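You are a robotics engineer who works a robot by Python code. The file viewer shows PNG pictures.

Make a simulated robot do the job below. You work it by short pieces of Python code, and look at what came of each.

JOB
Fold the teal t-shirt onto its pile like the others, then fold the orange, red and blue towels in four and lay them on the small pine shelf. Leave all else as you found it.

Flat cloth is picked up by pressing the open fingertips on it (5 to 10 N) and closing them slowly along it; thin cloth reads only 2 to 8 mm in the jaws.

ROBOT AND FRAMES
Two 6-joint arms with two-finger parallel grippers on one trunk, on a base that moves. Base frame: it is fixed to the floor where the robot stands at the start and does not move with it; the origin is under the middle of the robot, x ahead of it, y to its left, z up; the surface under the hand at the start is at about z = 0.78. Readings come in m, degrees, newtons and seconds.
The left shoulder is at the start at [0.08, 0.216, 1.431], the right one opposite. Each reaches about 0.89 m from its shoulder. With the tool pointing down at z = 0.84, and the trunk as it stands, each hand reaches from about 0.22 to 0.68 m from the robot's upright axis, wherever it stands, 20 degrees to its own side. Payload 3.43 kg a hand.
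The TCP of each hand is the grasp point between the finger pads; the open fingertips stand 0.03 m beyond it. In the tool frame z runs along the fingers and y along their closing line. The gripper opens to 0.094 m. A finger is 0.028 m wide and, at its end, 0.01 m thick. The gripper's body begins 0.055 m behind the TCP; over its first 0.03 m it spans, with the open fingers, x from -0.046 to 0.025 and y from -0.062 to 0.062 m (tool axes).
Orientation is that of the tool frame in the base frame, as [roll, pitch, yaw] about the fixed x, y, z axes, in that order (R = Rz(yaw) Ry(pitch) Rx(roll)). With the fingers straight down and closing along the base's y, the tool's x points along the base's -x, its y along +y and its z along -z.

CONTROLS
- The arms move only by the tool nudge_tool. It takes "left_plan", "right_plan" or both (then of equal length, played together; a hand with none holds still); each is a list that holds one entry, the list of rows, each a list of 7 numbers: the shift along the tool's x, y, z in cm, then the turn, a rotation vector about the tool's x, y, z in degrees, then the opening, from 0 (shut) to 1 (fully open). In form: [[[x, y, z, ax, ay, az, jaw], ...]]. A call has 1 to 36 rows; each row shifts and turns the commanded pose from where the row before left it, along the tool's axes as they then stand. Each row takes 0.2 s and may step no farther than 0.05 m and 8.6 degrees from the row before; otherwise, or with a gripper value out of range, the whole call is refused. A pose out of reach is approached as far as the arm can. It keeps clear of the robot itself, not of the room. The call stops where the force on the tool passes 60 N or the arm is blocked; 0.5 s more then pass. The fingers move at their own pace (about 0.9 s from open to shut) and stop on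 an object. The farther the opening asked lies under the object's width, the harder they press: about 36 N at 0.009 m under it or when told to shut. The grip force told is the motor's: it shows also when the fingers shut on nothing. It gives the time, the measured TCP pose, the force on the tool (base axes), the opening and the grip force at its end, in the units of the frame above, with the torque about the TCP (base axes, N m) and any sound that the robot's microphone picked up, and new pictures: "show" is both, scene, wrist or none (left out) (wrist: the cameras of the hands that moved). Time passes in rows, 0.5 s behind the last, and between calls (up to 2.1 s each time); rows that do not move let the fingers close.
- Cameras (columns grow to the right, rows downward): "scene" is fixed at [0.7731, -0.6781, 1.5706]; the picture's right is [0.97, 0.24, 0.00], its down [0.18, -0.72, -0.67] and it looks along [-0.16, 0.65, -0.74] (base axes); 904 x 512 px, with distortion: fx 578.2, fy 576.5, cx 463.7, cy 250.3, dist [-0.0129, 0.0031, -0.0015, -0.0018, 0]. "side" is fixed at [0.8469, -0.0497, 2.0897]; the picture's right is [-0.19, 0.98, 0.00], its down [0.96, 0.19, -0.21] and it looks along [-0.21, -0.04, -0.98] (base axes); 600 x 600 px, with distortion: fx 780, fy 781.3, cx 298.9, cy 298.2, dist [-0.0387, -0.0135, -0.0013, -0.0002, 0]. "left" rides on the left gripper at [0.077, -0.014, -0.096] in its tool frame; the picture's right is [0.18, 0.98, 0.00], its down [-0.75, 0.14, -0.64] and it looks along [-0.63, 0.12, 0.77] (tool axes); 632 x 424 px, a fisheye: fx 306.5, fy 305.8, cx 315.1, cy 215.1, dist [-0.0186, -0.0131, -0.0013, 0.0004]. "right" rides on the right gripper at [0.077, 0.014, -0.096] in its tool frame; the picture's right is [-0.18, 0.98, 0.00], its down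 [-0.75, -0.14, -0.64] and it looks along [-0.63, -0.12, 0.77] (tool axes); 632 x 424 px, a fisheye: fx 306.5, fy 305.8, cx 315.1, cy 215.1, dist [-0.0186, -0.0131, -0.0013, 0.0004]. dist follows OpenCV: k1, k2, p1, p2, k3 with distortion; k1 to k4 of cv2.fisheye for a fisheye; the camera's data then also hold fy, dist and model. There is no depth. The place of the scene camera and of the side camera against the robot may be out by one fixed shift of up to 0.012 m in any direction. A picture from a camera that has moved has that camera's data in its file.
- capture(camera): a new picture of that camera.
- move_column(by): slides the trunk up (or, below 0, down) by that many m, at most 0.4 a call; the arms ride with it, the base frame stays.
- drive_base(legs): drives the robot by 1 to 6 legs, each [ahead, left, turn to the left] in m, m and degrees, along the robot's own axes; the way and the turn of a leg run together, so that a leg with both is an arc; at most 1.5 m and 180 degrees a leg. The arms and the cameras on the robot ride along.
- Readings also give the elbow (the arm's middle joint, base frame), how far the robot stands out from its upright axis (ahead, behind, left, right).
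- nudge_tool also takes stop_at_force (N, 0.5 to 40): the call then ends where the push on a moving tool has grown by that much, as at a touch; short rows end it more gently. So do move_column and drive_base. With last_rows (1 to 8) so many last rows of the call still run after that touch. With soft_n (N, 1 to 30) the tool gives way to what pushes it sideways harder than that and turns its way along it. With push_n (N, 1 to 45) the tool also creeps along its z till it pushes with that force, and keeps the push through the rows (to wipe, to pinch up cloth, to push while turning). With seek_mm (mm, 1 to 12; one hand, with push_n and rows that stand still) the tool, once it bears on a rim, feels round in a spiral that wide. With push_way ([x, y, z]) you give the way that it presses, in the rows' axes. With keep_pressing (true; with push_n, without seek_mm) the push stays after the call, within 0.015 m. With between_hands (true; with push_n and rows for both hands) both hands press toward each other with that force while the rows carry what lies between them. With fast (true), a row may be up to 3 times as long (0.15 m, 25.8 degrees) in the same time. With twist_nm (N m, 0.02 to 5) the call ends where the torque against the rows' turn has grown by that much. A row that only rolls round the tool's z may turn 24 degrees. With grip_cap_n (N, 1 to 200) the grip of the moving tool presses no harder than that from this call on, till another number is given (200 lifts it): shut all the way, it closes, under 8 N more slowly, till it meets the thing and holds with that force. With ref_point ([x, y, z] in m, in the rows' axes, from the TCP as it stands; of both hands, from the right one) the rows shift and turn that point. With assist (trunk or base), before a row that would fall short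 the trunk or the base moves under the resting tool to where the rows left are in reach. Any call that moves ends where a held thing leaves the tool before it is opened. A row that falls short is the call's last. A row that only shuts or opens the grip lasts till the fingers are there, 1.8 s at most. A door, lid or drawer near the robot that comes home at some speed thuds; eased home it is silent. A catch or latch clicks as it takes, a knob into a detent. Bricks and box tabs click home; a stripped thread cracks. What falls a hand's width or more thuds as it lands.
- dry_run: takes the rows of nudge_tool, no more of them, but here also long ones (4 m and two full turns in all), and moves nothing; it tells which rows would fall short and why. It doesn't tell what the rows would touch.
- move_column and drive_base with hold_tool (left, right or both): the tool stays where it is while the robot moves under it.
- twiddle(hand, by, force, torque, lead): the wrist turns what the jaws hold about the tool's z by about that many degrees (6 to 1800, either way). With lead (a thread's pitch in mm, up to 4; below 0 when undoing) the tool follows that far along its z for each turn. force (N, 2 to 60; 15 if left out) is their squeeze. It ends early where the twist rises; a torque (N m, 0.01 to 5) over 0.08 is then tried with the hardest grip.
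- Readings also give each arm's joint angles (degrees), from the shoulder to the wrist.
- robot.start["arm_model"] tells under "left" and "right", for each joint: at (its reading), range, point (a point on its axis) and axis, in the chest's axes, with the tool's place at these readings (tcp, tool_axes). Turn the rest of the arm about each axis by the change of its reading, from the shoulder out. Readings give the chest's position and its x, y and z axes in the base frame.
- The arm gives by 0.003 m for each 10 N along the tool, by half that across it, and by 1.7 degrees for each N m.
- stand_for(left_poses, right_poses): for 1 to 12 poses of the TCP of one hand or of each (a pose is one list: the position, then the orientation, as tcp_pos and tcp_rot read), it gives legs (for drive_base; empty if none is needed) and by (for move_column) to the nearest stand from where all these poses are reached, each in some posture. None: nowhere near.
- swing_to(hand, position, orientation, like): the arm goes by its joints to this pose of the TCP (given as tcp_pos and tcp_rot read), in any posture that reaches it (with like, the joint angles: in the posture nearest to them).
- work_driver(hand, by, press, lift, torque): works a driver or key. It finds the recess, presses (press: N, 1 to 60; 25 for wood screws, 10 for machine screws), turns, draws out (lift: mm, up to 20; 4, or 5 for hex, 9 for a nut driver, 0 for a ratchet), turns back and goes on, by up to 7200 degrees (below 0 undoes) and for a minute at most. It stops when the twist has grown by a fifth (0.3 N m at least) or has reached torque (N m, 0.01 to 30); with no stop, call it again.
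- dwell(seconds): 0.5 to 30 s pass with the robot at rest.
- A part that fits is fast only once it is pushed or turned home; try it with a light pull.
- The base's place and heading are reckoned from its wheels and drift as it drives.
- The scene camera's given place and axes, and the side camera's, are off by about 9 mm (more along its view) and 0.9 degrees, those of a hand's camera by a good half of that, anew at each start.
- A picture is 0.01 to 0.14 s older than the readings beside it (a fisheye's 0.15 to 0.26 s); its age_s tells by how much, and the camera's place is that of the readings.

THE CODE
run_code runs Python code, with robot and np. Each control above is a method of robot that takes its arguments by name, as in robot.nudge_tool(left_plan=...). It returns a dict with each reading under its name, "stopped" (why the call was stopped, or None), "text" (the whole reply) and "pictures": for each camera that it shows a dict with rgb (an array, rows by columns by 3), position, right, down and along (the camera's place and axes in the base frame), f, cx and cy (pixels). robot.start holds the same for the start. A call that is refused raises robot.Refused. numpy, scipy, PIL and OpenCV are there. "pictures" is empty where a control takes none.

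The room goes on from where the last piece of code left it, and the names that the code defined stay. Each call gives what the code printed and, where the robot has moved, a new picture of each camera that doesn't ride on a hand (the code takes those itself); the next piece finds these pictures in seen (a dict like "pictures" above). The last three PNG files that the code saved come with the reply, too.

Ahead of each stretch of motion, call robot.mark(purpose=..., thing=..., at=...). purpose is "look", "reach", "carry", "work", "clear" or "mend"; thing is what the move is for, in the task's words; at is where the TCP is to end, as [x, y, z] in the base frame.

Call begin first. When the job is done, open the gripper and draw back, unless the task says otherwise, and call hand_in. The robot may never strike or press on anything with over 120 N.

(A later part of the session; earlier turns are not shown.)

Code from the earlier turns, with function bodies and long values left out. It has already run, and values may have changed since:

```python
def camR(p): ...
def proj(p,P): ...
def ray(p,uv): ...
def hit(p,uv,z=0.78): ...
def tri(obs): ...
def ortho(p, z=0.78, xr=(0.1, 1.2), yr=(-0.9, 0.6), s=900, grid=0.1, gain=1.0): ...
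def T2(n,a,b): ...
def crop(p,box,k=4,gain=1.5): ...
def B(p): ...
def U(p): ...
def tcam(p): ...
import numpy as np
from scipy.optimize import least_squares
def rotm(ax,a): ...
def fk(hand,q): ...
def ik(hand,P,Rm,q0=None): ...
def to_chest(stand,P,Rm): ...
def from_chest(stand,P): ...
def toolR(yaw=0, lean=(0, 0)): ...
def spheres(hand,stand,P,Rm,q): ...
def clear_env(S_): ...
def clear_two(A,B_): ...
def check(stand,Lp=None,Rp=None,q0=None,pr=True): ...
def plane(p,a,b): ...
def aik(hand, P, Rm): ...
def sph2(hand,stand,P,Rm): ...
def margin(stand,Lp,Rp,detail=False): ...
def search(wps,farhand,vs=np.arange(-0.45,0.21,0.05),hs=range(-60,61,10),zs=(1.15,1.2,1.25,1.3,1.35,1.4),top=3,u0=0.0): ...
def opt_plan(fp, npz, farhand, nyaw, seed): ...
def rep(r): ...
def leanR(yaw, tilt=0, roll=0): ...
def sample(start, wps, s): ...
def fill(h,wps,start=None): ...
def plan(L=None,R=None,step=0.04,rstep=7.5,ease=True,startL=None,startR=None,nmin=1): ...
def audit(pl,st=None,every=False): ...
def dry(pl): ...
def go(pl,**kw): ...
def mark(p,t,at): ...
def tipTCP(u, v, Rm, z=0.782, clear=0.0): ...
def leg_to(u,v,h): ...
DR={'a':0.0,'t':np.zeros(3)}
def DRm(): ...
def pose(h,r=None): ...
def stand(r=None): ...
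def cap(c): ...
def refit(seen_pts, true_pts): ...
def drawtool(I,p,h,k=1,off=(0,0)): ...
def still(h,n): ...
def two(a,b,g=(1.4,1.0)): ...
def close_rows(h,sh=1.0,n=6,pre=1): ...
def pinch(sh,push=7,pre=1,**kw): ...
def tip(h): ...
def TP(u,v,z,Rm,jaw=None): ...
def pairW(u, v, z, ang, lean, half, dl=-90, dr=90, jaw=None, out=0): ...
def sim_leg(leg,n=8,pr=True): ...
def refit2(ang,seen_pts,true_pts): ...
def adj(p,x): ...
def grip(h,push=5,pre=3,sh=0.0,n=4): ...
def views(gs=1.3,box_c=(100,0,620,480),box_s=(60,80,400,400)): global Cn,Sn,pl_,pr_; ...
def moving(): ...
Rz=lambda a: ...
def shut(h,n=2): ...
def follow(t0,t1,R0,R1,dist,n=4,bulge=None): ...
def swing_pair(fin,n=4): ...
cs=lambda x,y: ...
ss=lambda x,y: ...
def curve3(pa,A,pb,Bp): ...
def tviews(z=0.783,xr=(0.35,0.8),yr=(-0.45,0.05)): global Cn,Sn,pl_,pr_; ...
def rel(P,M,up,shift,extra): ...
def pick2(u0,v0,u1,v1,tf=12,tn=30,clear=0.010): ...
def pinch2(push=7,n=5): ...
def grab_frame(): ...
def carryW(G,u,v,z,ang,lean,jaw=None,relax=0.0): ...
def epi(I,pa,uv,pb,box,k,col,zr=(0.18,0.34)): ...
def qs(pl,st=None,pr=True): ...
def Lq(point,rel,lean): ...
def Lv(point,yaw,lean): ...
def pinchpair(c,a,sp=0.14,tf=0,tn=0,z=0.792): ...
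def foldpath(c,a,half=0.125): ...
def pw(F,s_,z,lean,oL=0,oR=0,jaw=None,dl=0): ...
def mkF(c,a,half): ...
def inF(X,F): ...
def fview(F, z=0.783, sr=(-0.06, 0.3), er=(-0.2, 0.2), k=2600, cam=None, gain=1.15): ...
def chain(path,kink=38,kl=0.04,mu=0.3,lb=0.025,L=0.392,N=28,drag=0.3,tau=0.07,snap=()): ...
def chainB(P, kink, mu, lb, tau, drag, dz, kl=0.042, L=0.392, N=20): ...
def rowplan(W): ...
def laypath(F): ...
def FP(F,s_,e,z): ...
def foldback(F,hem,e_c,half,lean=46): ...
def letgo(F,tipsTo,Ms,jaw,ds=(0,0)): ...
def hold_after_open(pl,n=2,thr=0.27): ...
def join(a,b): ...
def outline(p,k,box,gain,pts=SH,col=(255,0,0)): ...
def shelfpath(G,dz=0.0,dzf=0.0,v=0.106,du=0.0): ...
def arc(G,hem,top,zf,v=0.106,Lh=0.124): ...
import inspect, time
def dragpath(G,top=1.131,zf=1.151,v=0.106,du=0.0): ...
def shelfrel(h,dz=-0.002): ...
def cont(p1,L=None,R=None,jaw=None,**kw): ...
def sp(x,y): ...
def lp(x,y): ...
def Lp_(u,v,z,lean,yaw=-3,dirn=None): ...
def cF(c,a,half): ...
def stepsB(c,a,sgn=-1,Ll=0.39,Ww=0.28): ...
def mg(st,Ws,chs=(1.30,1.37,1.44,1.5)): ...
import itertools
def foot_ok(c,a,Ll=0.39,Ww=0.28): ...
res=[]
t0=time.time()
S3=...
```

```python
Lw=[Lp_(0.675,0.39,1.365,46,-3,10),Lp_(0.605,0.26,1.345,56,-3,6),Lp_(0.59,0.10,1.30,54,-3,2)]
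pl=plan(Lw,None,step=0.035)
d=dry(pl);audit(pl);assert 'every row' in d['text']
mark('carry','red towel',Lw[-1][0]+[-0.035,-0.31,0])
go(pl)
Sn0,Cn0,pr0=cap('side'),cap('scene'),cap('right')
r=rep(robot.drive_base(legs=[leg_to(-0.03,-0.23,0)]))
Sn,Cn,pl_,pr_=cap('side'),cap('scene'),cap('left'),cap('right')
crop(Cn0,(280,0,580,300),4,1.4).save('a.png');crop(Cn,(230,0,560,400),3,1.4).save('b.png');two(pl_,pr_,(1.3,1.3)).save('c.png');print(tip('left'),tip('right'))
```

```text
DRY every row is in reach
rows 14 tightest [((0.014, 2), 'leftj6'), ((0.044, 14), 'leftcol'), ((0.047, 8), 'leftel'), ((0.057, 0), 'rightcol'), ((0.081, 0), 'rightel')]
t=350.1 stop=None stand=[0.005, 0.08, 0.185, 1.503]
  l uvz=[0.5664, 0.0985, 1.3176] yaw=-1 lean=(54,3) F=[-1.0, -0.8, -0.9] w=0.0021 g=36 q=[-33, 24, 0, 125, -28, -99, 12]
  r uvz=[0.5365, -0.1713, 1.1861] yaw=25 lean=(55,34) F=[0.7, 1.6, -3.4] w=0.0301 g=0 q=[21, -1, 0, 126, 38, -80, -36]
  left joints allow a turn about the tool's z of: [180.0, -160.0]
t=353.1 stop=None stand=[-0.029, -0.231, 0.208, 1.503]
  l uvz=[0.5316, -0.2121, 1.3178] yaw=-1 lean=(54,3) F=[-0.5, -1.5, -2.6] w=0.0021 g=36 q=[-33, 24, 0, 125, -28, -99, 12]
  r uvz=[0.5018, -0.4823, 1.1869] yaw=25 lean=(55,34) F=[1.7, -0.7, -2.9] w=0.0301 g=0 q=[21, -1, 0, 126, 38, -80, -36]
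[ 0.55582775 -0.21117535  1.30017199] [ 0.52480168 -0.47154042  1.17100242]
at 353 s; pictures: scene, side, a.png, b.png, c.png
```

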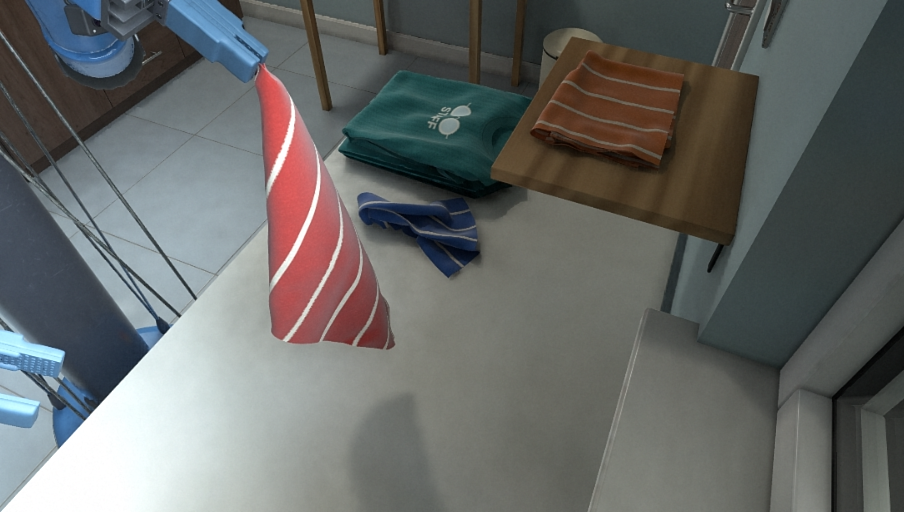

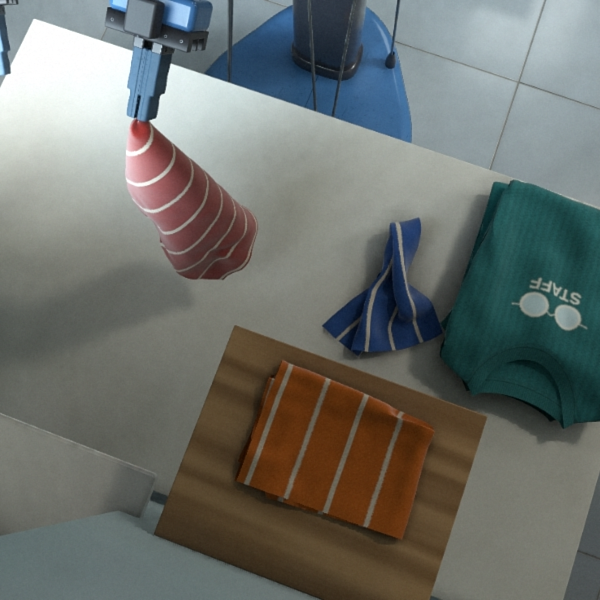

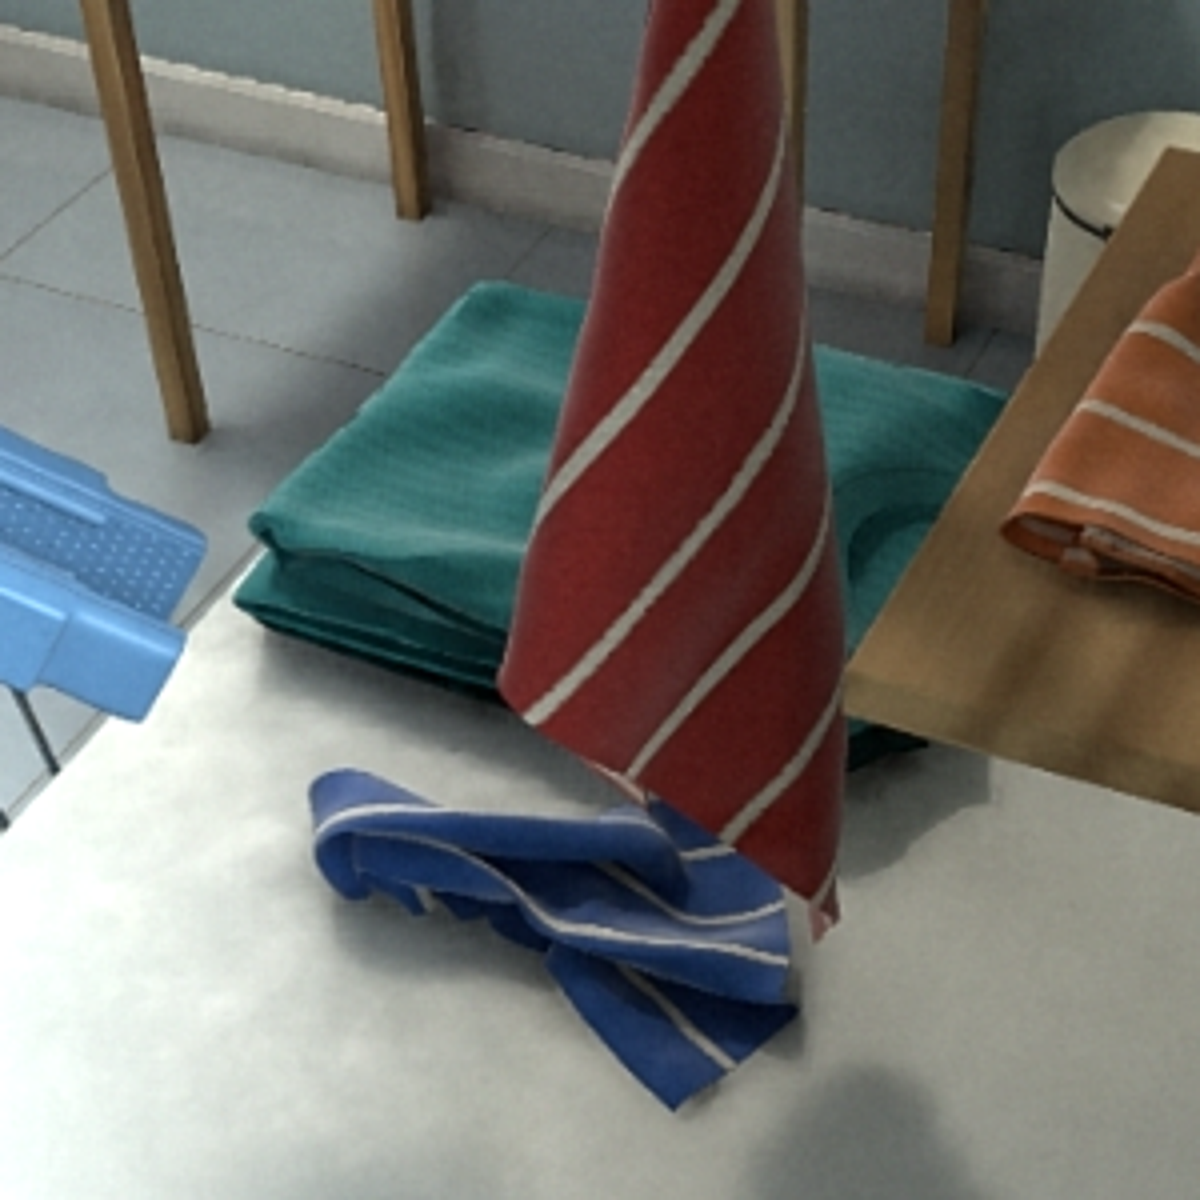

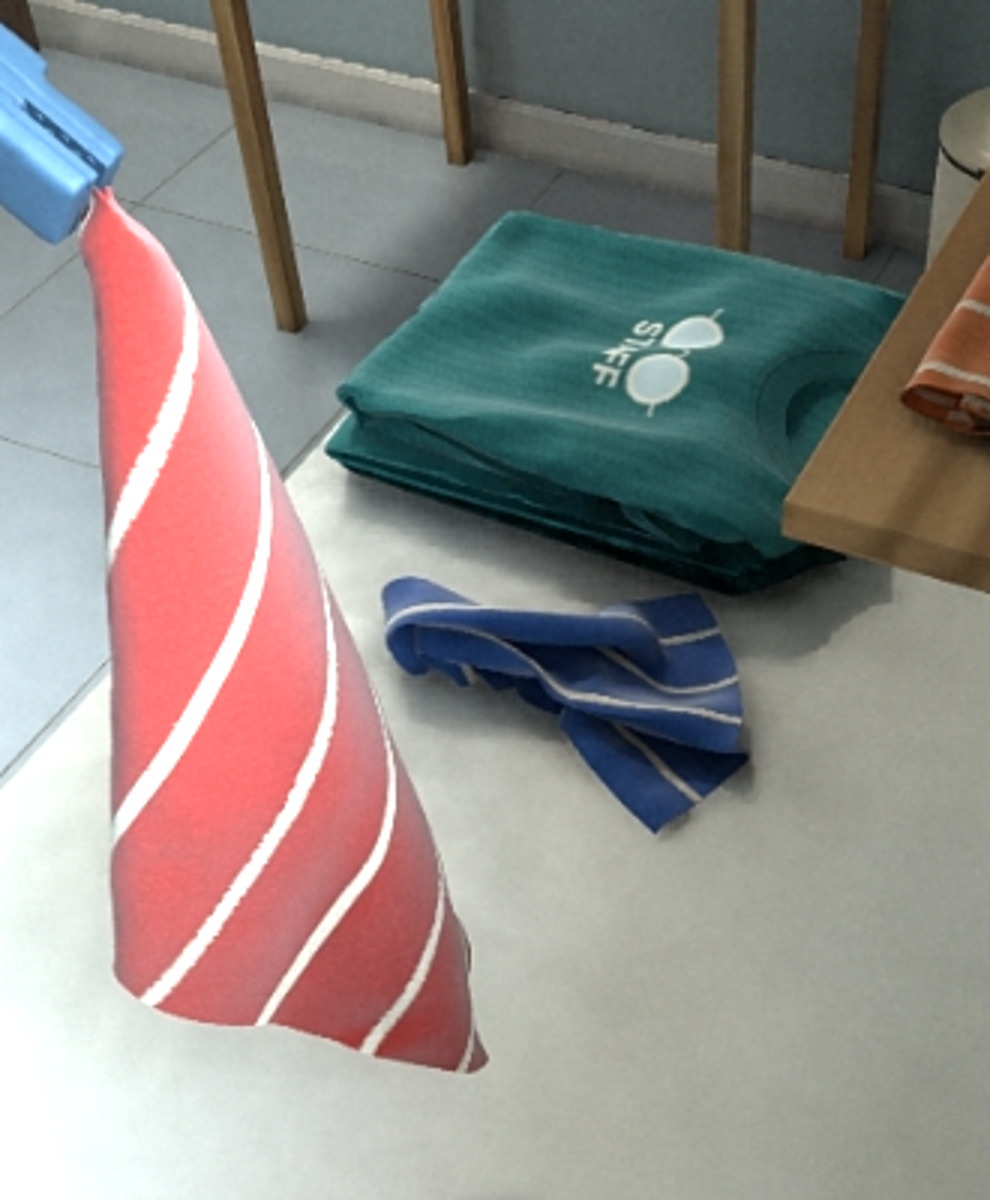

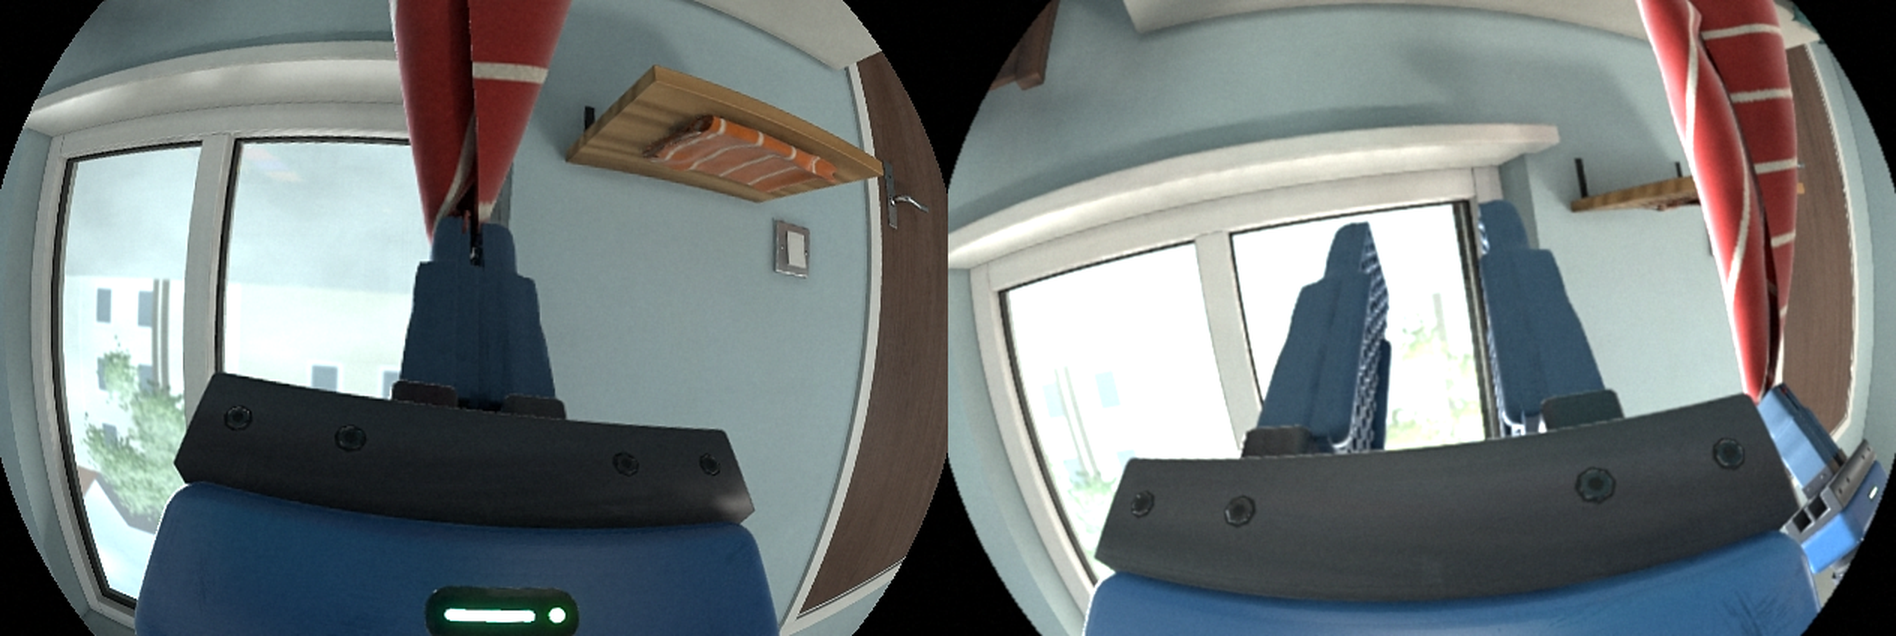

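```python
Sn,Cn,pl_,pr_=cap('side'),cap('scene'),cap('left'),cap('right')
crop(pr_,(420,0,620,300),4,1.2).rotate(180).save('a.png')
I=crop(Sn,(80,20,300,300),5,1.2);drawtool(I,Sn,'left',5,(80,20));I.save('b.png')
I=crop(Cn,(130,0,420,380),4,1.1);drawtool(I,Cn,'left',4,(130,0));I.save('c.png')
for yaw,tp in((45,(0.44,-0.33,1.02)),(30,(0.43,-0.30,1.02)),(60,(0.46,-0.35,1.0))):
    pl=plan(None,[TP(*tp,leanR(yaw,62),0.03)]);d=dry(pl);audit(pl);print(qs(pl,pr=False)['right'][-1].round(0))
```

```text
DRY every row is in reach
rows 7 tightest [((0.02, 5), 'rightcol'), ((0.044, 0), 'leftcol'), ((0.06, 0), 'leftj6')]
[  7. -18. 111.  54. -59. -66.   0.]
DRY every row is in reach
rows 8 tightest [((0.024, 4), 'rightcol'), ((0.044, 0), 'leftcol'), ((0.06, 0), 'leftj6')]
[-12. -24. 116.  29. -34. -33.   0.]
DRY every row is in reach
rows 7 tightest [((0.042, 4), 'rightcol'), ((0.044, 0), 'leftcol'), ((0.06, 0), 'leftj6')]
[ 16.  -6.  98.  61. -78. -82.   0.]
at 357 s; pictures: scene, side, a.png, b.png, c.png
```

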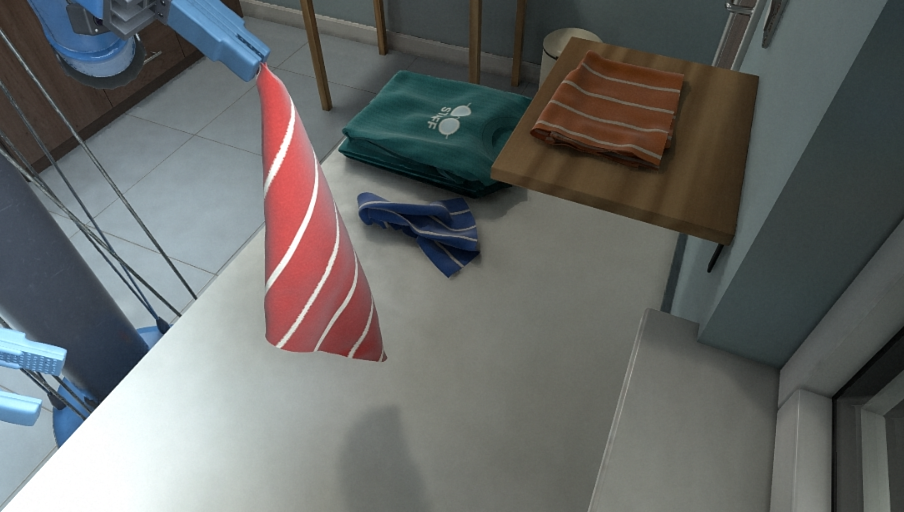

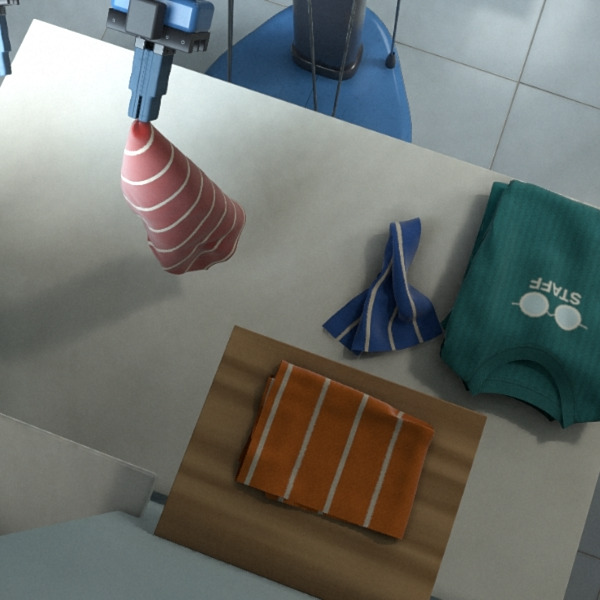

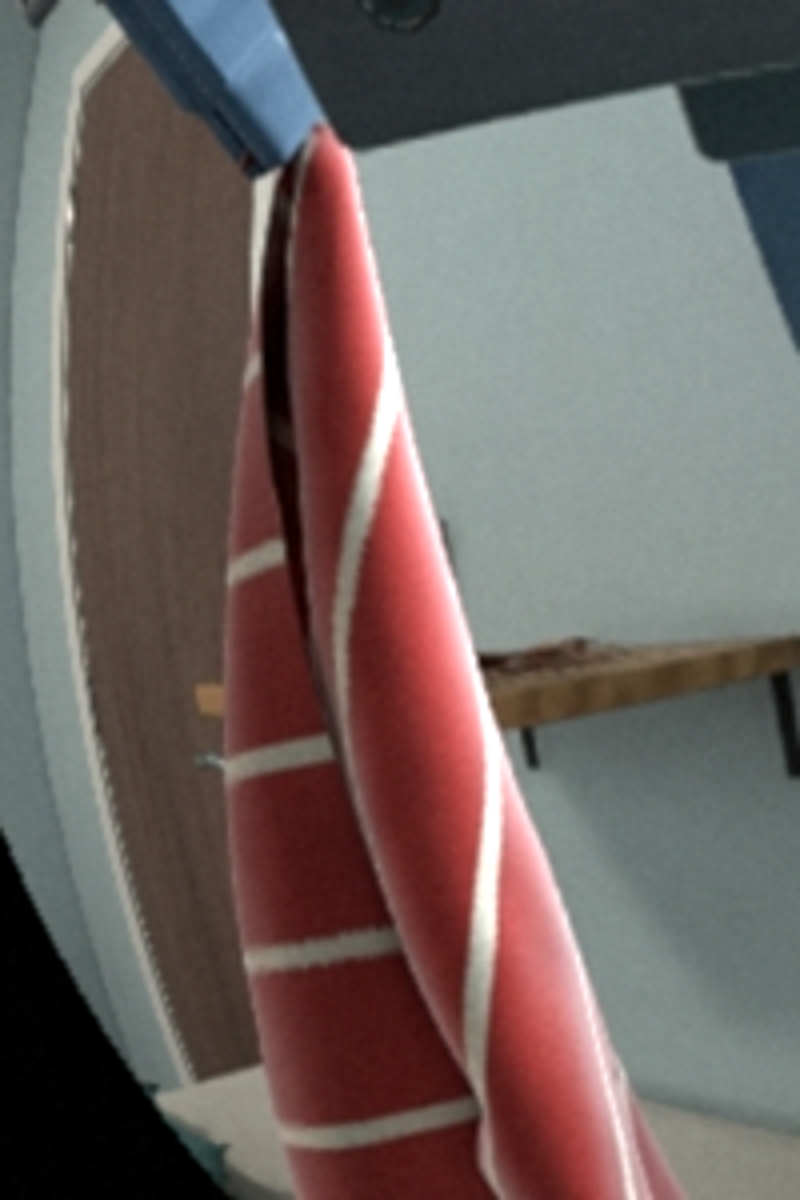

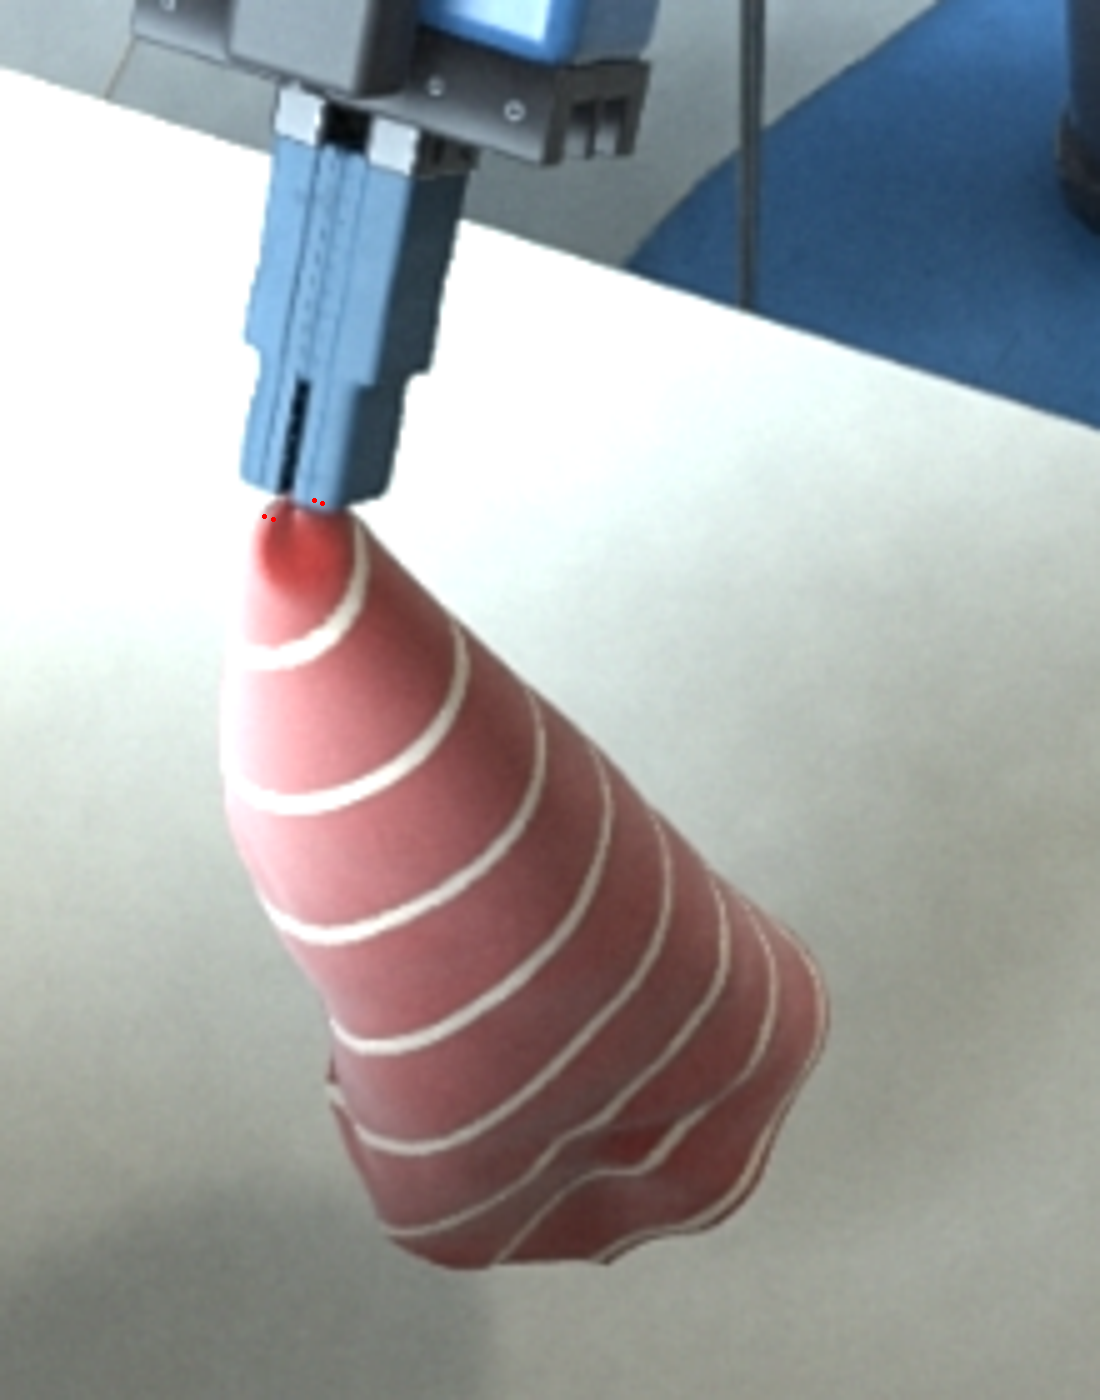

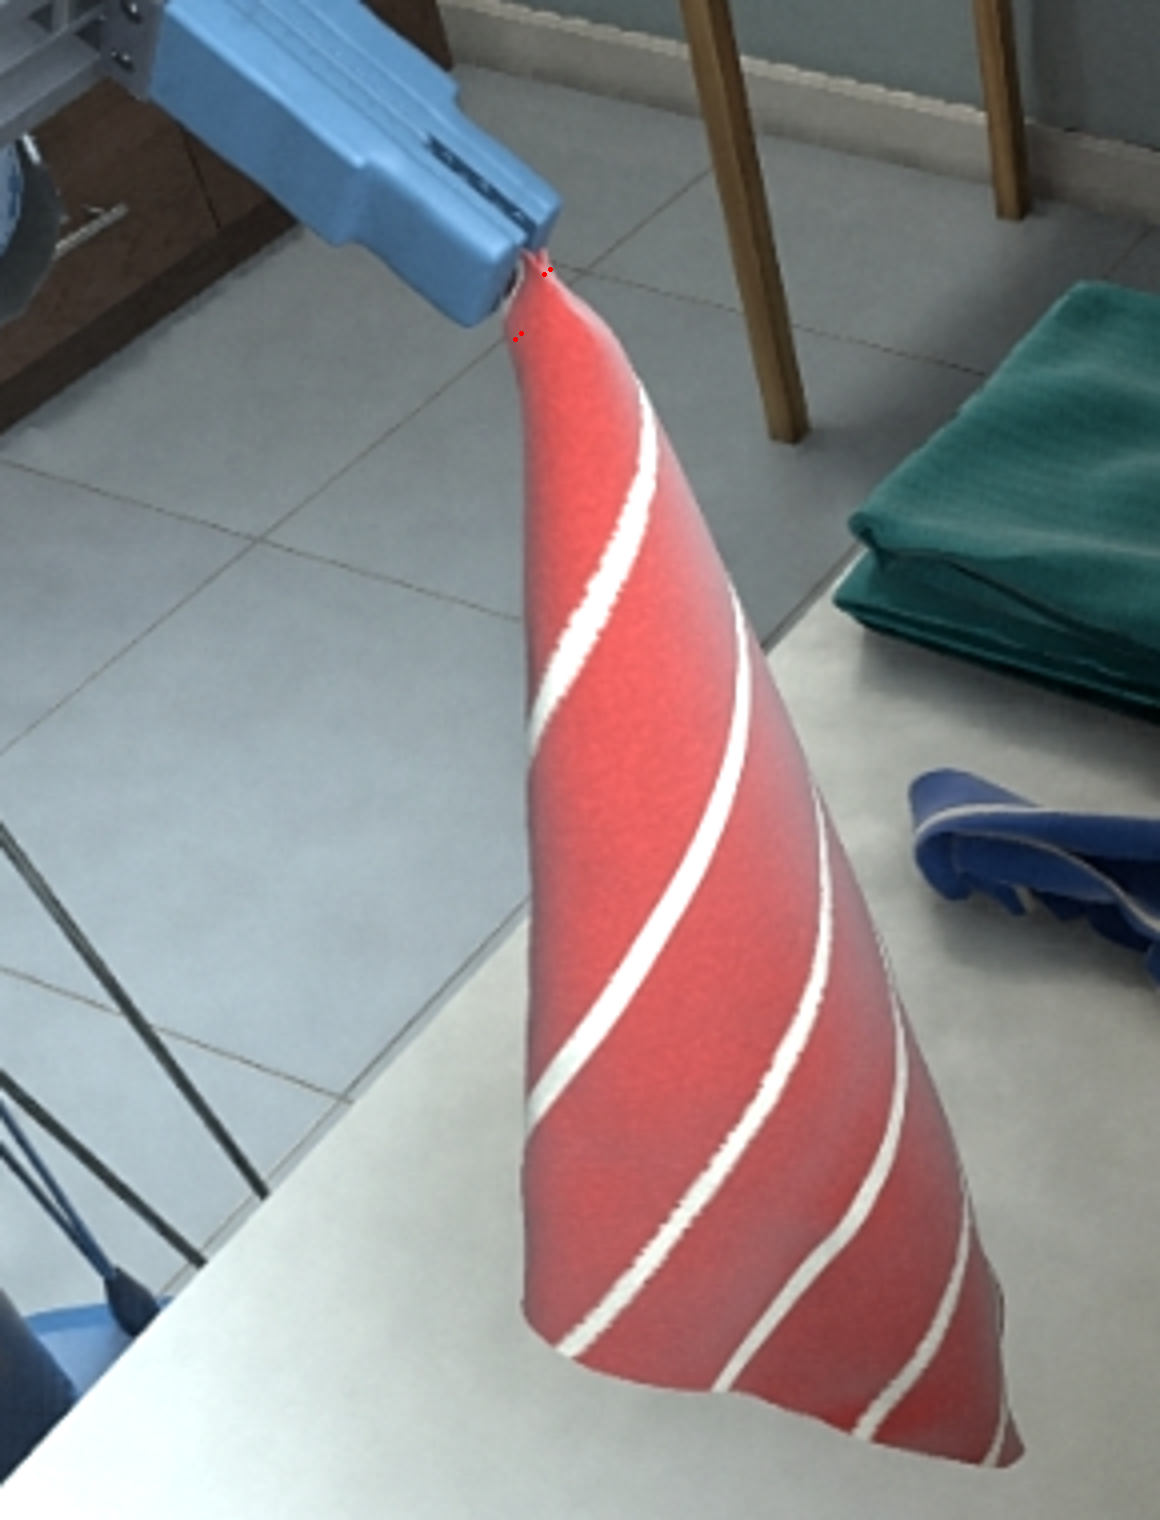

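```python
DR['t']=DR['t']+np.array([-0.003,0,0])
w=TP(0.44,-0.305,0.97,leanR(35,50),0.03)
pl=plan(None,[w]);d=dry(pl);audit(pl);assert 'every row' in d['text']
mark('reach','red towel',w[0]);go(pl)
Sn,Cn,pl_,pr_=cap('side'),cap('scene'),cap('left'),cap('right')
crop(pr_,(120,0,520,300),4,1.3).rotate(180).save('a.png');crop(Cn,(130,0,450,420),3,1.1).save('b.png');crop(Sn,(40,20,300,300),4,1.2).save('c.png')
```

```text
DRY every row is in reach
rows 9 tightest [((0.029, 5), 'rightcol'), ((0.044, 0), 'leftcol'), ((0.06, 0), 'leftj6')]
t=362.0 stop=None stand=[-0.033, -0.234, 0.196, 1.503]
  l uvz=[0.528, -0.2149, 1.318] yaw=-1 lean=(54,3) F=[-2.3, -2.4, -3.0] w=0.0021 g=36 q=[-33, 24, 0, 125, -28, -99, 12]
  r uvz=[0.4206, -0.3198, 0.9891] yaw=35 lean=(44,34) F=[1.3, 0.1, -2.2] w=0.0301 g=0 q=[-9, -17, 0, 109, 26, -48, -35]
  right joints allow a turn about the tool's z of: [200.0, -130.0]
at 362 s; pictures: scene, side, a.png, b.png, c.png
```

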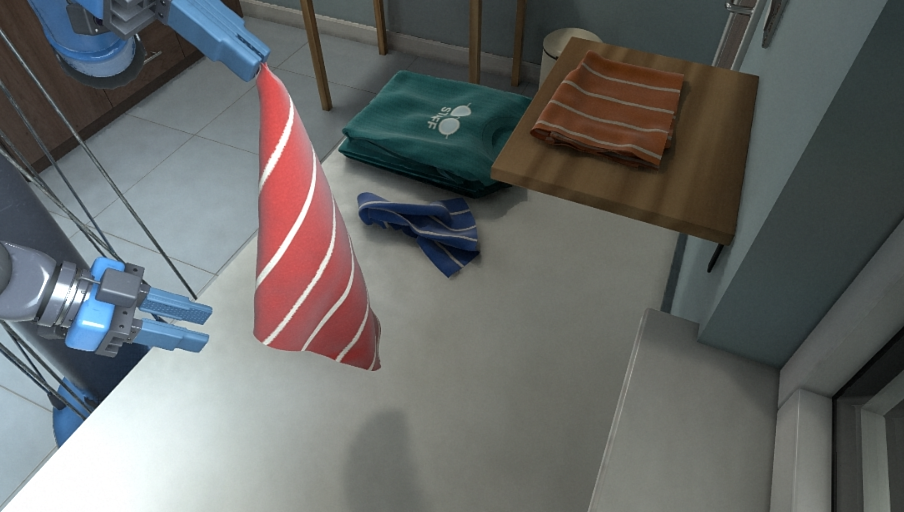

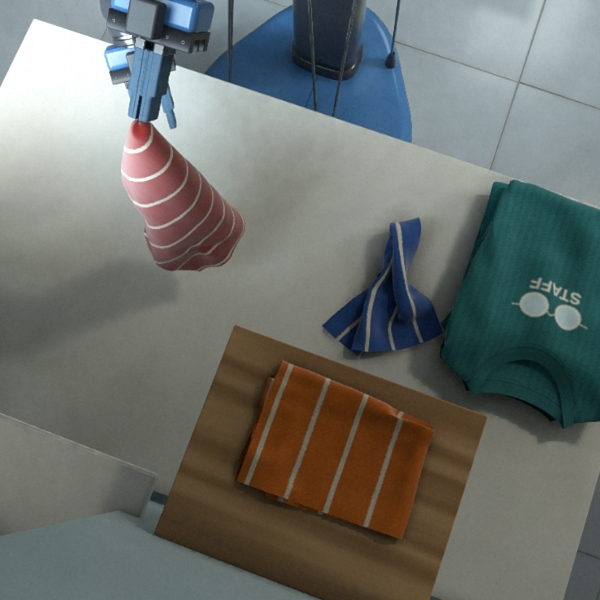

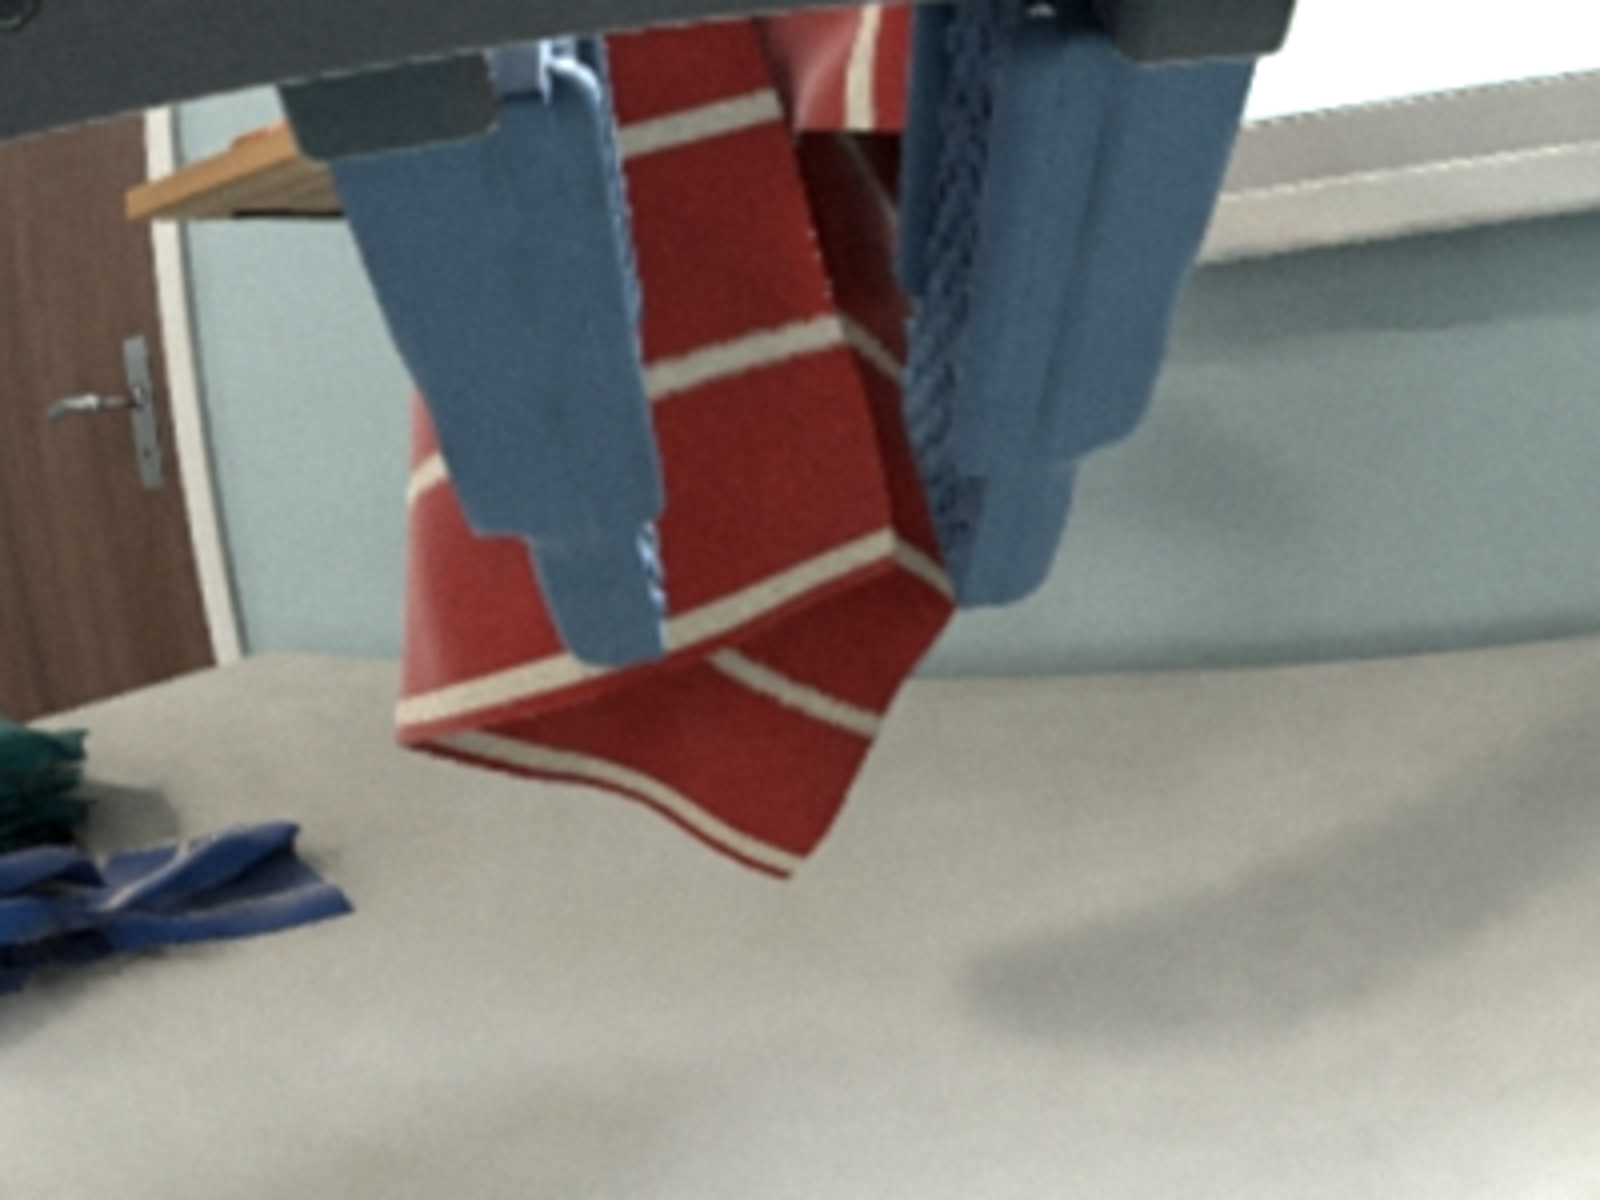

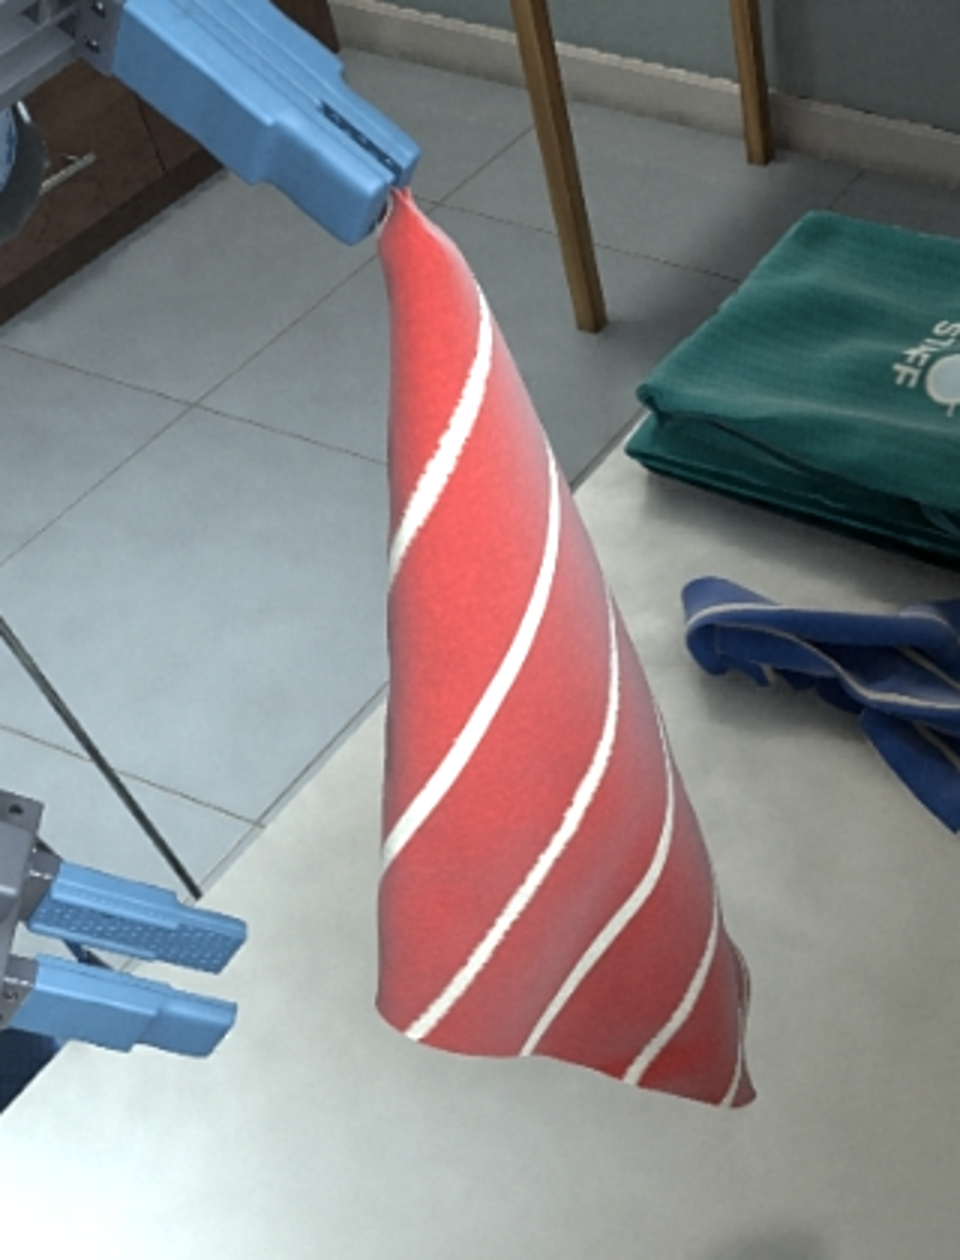

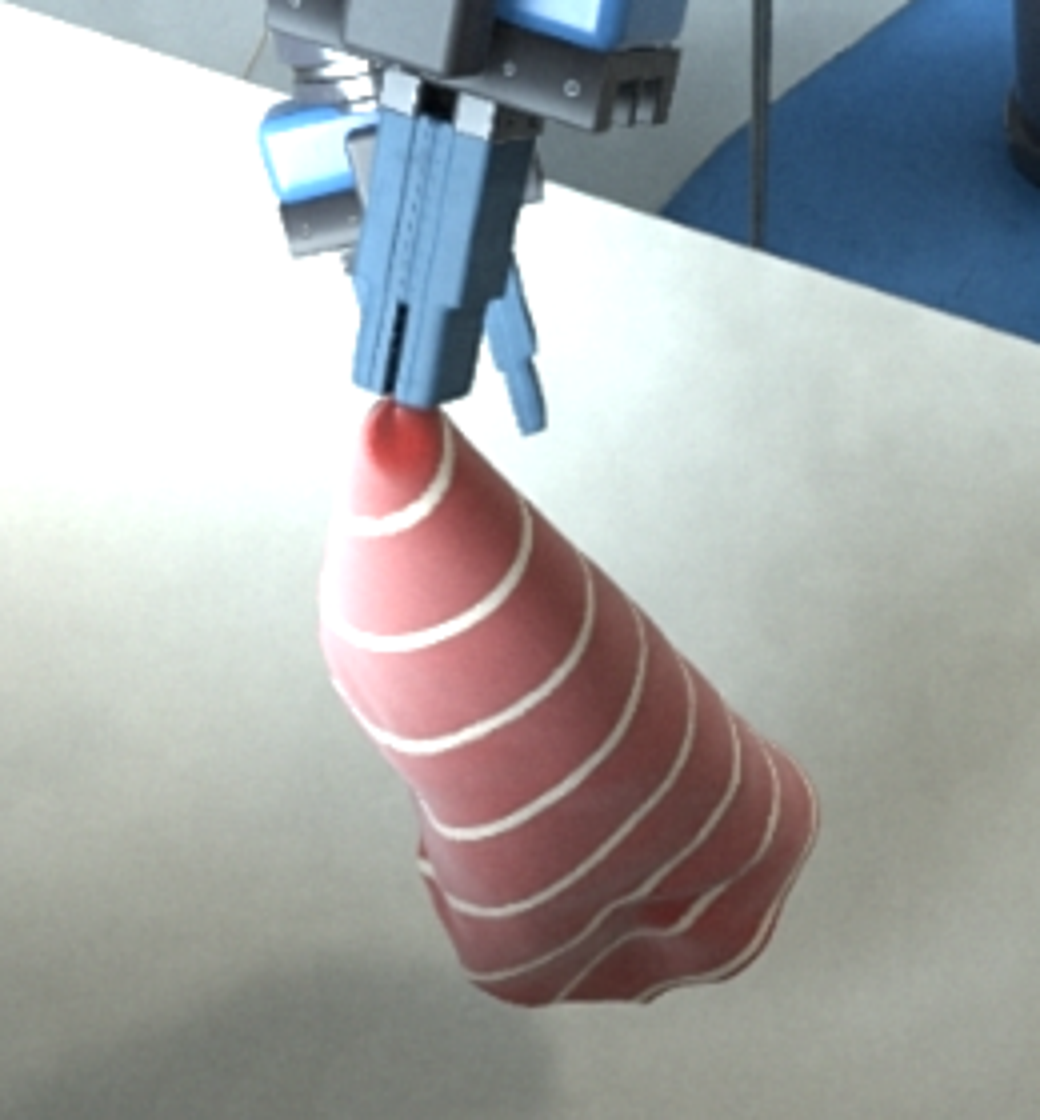

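```python
def pinW(F,sFar,sNear,mirror=False,tf=5,tn=3,z=0.785,jaw=None,e=(0,0)):
    a=F['a'];far=TP(*FP(F,sFar,e[0],z),leanR(a+180,-tf),jaw);near=TP(*FP(F,sNear,e[1],z),leanR(a,-tn),jaw)
    if mirror: return [TP(*FP(F,sNear,e[1],z),leanR(a,-tn),jaw),TP(*FP(F,sFar,e[0],z),leanR(a-180,-tf),jaw)]
    return [far,near]
st=stand()[:3];res=[]
for a1 in(-28,-20,-12,12,20,28):
  for cu in(0.52,0.55,0.58):
    for cv in(-0.24,-0.27,-0.30):
      F1=cF((cu,cv),a1,0.18)
      if not foot_ok((cu,cv),a1+90): continue
      lay=[pw(F1,0.17,1.065,48),pw(F1,0.03,0.95,44),pw(F1,-0.125,0.80,38)]
      m1=mg(st,lay,(1.28,1.35,1.42,1.5));m2=mg(st,[pinW(F1,0.115,-0.115,a1<0,tf=8)],(1.24,1.28,1.35,1.42))
      res.append((min(m1[0],m2[0]),a1,cu,cv,m1,m2))
res.sort(key=lambda x:-x[0])
for x in res[:16]: print(round(x[0],3),x[1:4],np.round(x[4],3),np.round(x[5],3))
def rp(x,y): return (120+(1600-x-.5)/4-.5+.0,(1200-y-.5)/4-.5)
for nm,uv in (('B',rp(897,557)),('bend',rp(400,738)),('tail',rp(790,878)),('short',rp(798,132))):
    r_=ray(pr_,uv);o=np.array(pr_['position']);print(nm,uv,[(o+r_*t).round(3).tolist() for t in(0.2,0.25,0.3,0.35)])
print(tri([(pr_,rp(790,878)),(Sn,(40+645/4,20+1002/4))]),tri([(pr_,rp(790,878)),(Cn,(130+755/3,1103/3))]))
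```

```text
0.017 (28, 0.52, -0.24) [0.02 1.35] [0.017 1.35 ]
0.01 (20, 0.52, -0.24) [0.036 1.5  ] [0.01 1.35]
0.01 (-28, 0.52, -0.3) [0.01 1.28] [0.023 1.35 ]
0.009 (-28, 0.55, -0.3) [0.009 1.28 ] [0.014 1.28 ]
0.009 (-28, 0.58, -0.3) [0.009 1.28 ] [0.013 1.28 ]
0.009 (-12, 0.52, -0.24) [0.022 1.28 ] [0.009 1.35 ]
0.008 (-20, 0.52, -0.3) [0.009 1.28 ] [0.008 1.35 ]
0.008 (28, 0.52, -0.27) [0.012 1.5  ] [0.008 1.35 ]
0.007 (-20, 0.52, -0.24) [0.007 1.28 ] [0.015 1.35 ]
0.007 (-20, 0.52, -0.27) [0.007 1.28 ] [0.015 1.35 ]
0.005 (12, 0.55, -0.24) [0.044 1.5  ] [0.005 1.28 ]
0.004 (28, 0.55, -0.24) [0.03 1.35] [0.004 1.28 ]
0.004 (12, 0.52, -0.24) [0.033 1.5  ] [0.004 1.35 ]
0.004 (20, 0.55, -0.24) [0.042 1.35 ] [0.004 1.28 ]
0.002 (-12, 0.52, -0.27) [0.039 1.5  ] [0.002 1.35 ]
0.002 (28, 0.55, -0.27) [0.021 1.35 ] [0.002 1.28 ]
B (295.125, 160.125) [[0.486, -0.293, 0.953], [0.53, -0.272, 0.943], [0.575, -0.25, 0.933], [0.619, -0.229, 0.923]]
bend (419.375, 114.875) [[0.431, -0.229, 0.937], [0.462, -0.192, 0.923], [0.492, -0.155, 0.909], [0.523, -0.118, 0.896]]
tail (321.875, 79.875) [[0.461, -0.279, 0.906], [0.498, -0.255, 0.884], [0.536, -0.23, 0.863], [0.574, -0.205, 0.841]]
short (319.875, 266.375) [[0.485, -0.287, 1.024], [0.529, -0.264, 1.031], [0.572, -0.241, 1.039], [0.616, -0.219, 1.047]]
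(array([ 0.59674973, -0.18620828,  0.82679304]), [0.0030373299878973113, 0.00303736118022796]) (array([ 0.6001947 , -0.18820137,  0.82566107]), [0.0006982772204794204, 0.0006921448270555263])
at 362 s; pictures: none, as the robot has not moved
```

```python
def onsphere(p,uv,C,R,far=True):
    r_=ray(p,uv);o=np.array(p['position']);b=(C-o)@r_;d=b*b-((C-o)@(C-o)-R*R)
    return [o+r_*(b+s*np.sqrt(max(d,0))) for s in(-1,1)]
E=[rp(778,100),rp(840,322),rp(893,540)]
r0=[ray(pr_,e) for e in E];print([np.arccos(r0[i]@r0[i+1]) for i in(0,1)])
T=tip('left');o=np.array(pr_['position'])
for sp_ in(0.047,0.05,0.053):
    f=lambda x:[np.linalg.norm(r0[0]*x[0]-r0[1]*x[1])-sp_,np.linalg.norm(r0[1]*x[1]-r0[2]*x[2])-sp_,np.linalg.norm(o+r0[2]*x[2]-T)-np.linalg.norm(o+r0[0]*x[0]-T)-2*sp_*0.995]
    x=least_squares(f,[0.26]*3).x;Bp=o+ray(pr_,rp(897,557))*x[2];print(sp_,x.round(3),Bp.round(3),np.linalg.norm(Bp-T))
    R0=np.linalg.norm(Bp-T);prev=Bp;dacc=0
    for uv in((780,603),(660,652),(530,700),(400,740)):
        r_=ray(pr_,rp(*uv));g=lambda t:np.linalg.norm(o+r_*t[0]-T)-np.hypot(R0,dacc+np.linalg.norm(o+r_*t[0]-prev))
        t=least_squares(g,[np.linalg.norm(prev-o)]).x[0];X=o+r_*t;dacc+=np.linalg.norm(X-prev);print('   ',X.round(3),round(g([t]),4),round(np.degrees(np.arctan2(*(X-prev)[1::-1]))));prev=X
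print(proj(Sn,Bp),proj(Cn,Bp))
```

```text
[np.float64(0.1885683265053574), np.float64(0.18354878977014724)]
0.047 [0.254 0.25  0.257] [ 0.537 -0.269  0.942] 0.36327299680811526
    [ 0.499 -0.262  0.942] -0.0061 170
    [ 0.464 -0.259  0.943] -0.0086 176
    [ 0.46  -0.232  0.935] -0.009 97
    [ 0.444 -0.214  0.931] -0.0088 134
0.05 [0.268 0.264 0.273] [ 0.551 -0.262  0.938] 0.36509662428576717
    [ 0.519 -0.25   0.937] -0.0048 160
    [ 0.487 -0.242  0.936] -0.0073 166
    [ 0.46  -0.232  0.935] -0.0083 161
    [ 0.439 -0.219  0.933] -0.0082 147
0.053 [0.283 0.28  0.289] [ 0.565 -0.255  0.935] 0.3675906514420453
    [ 0.536 -0.239  0.933] -0.0045 152
    [ 0.506 -0.227  0.93 ] -0.0071 158
    [ 0.479 -0.214  0.928] -0.0087 154
    [ 0.457 -0.198  0.925] -0.0094 143
[157.06021346 220.26022758] [322.25602984 355.31524932]
at 362 s; pictures: none, as the robot has not moved
```

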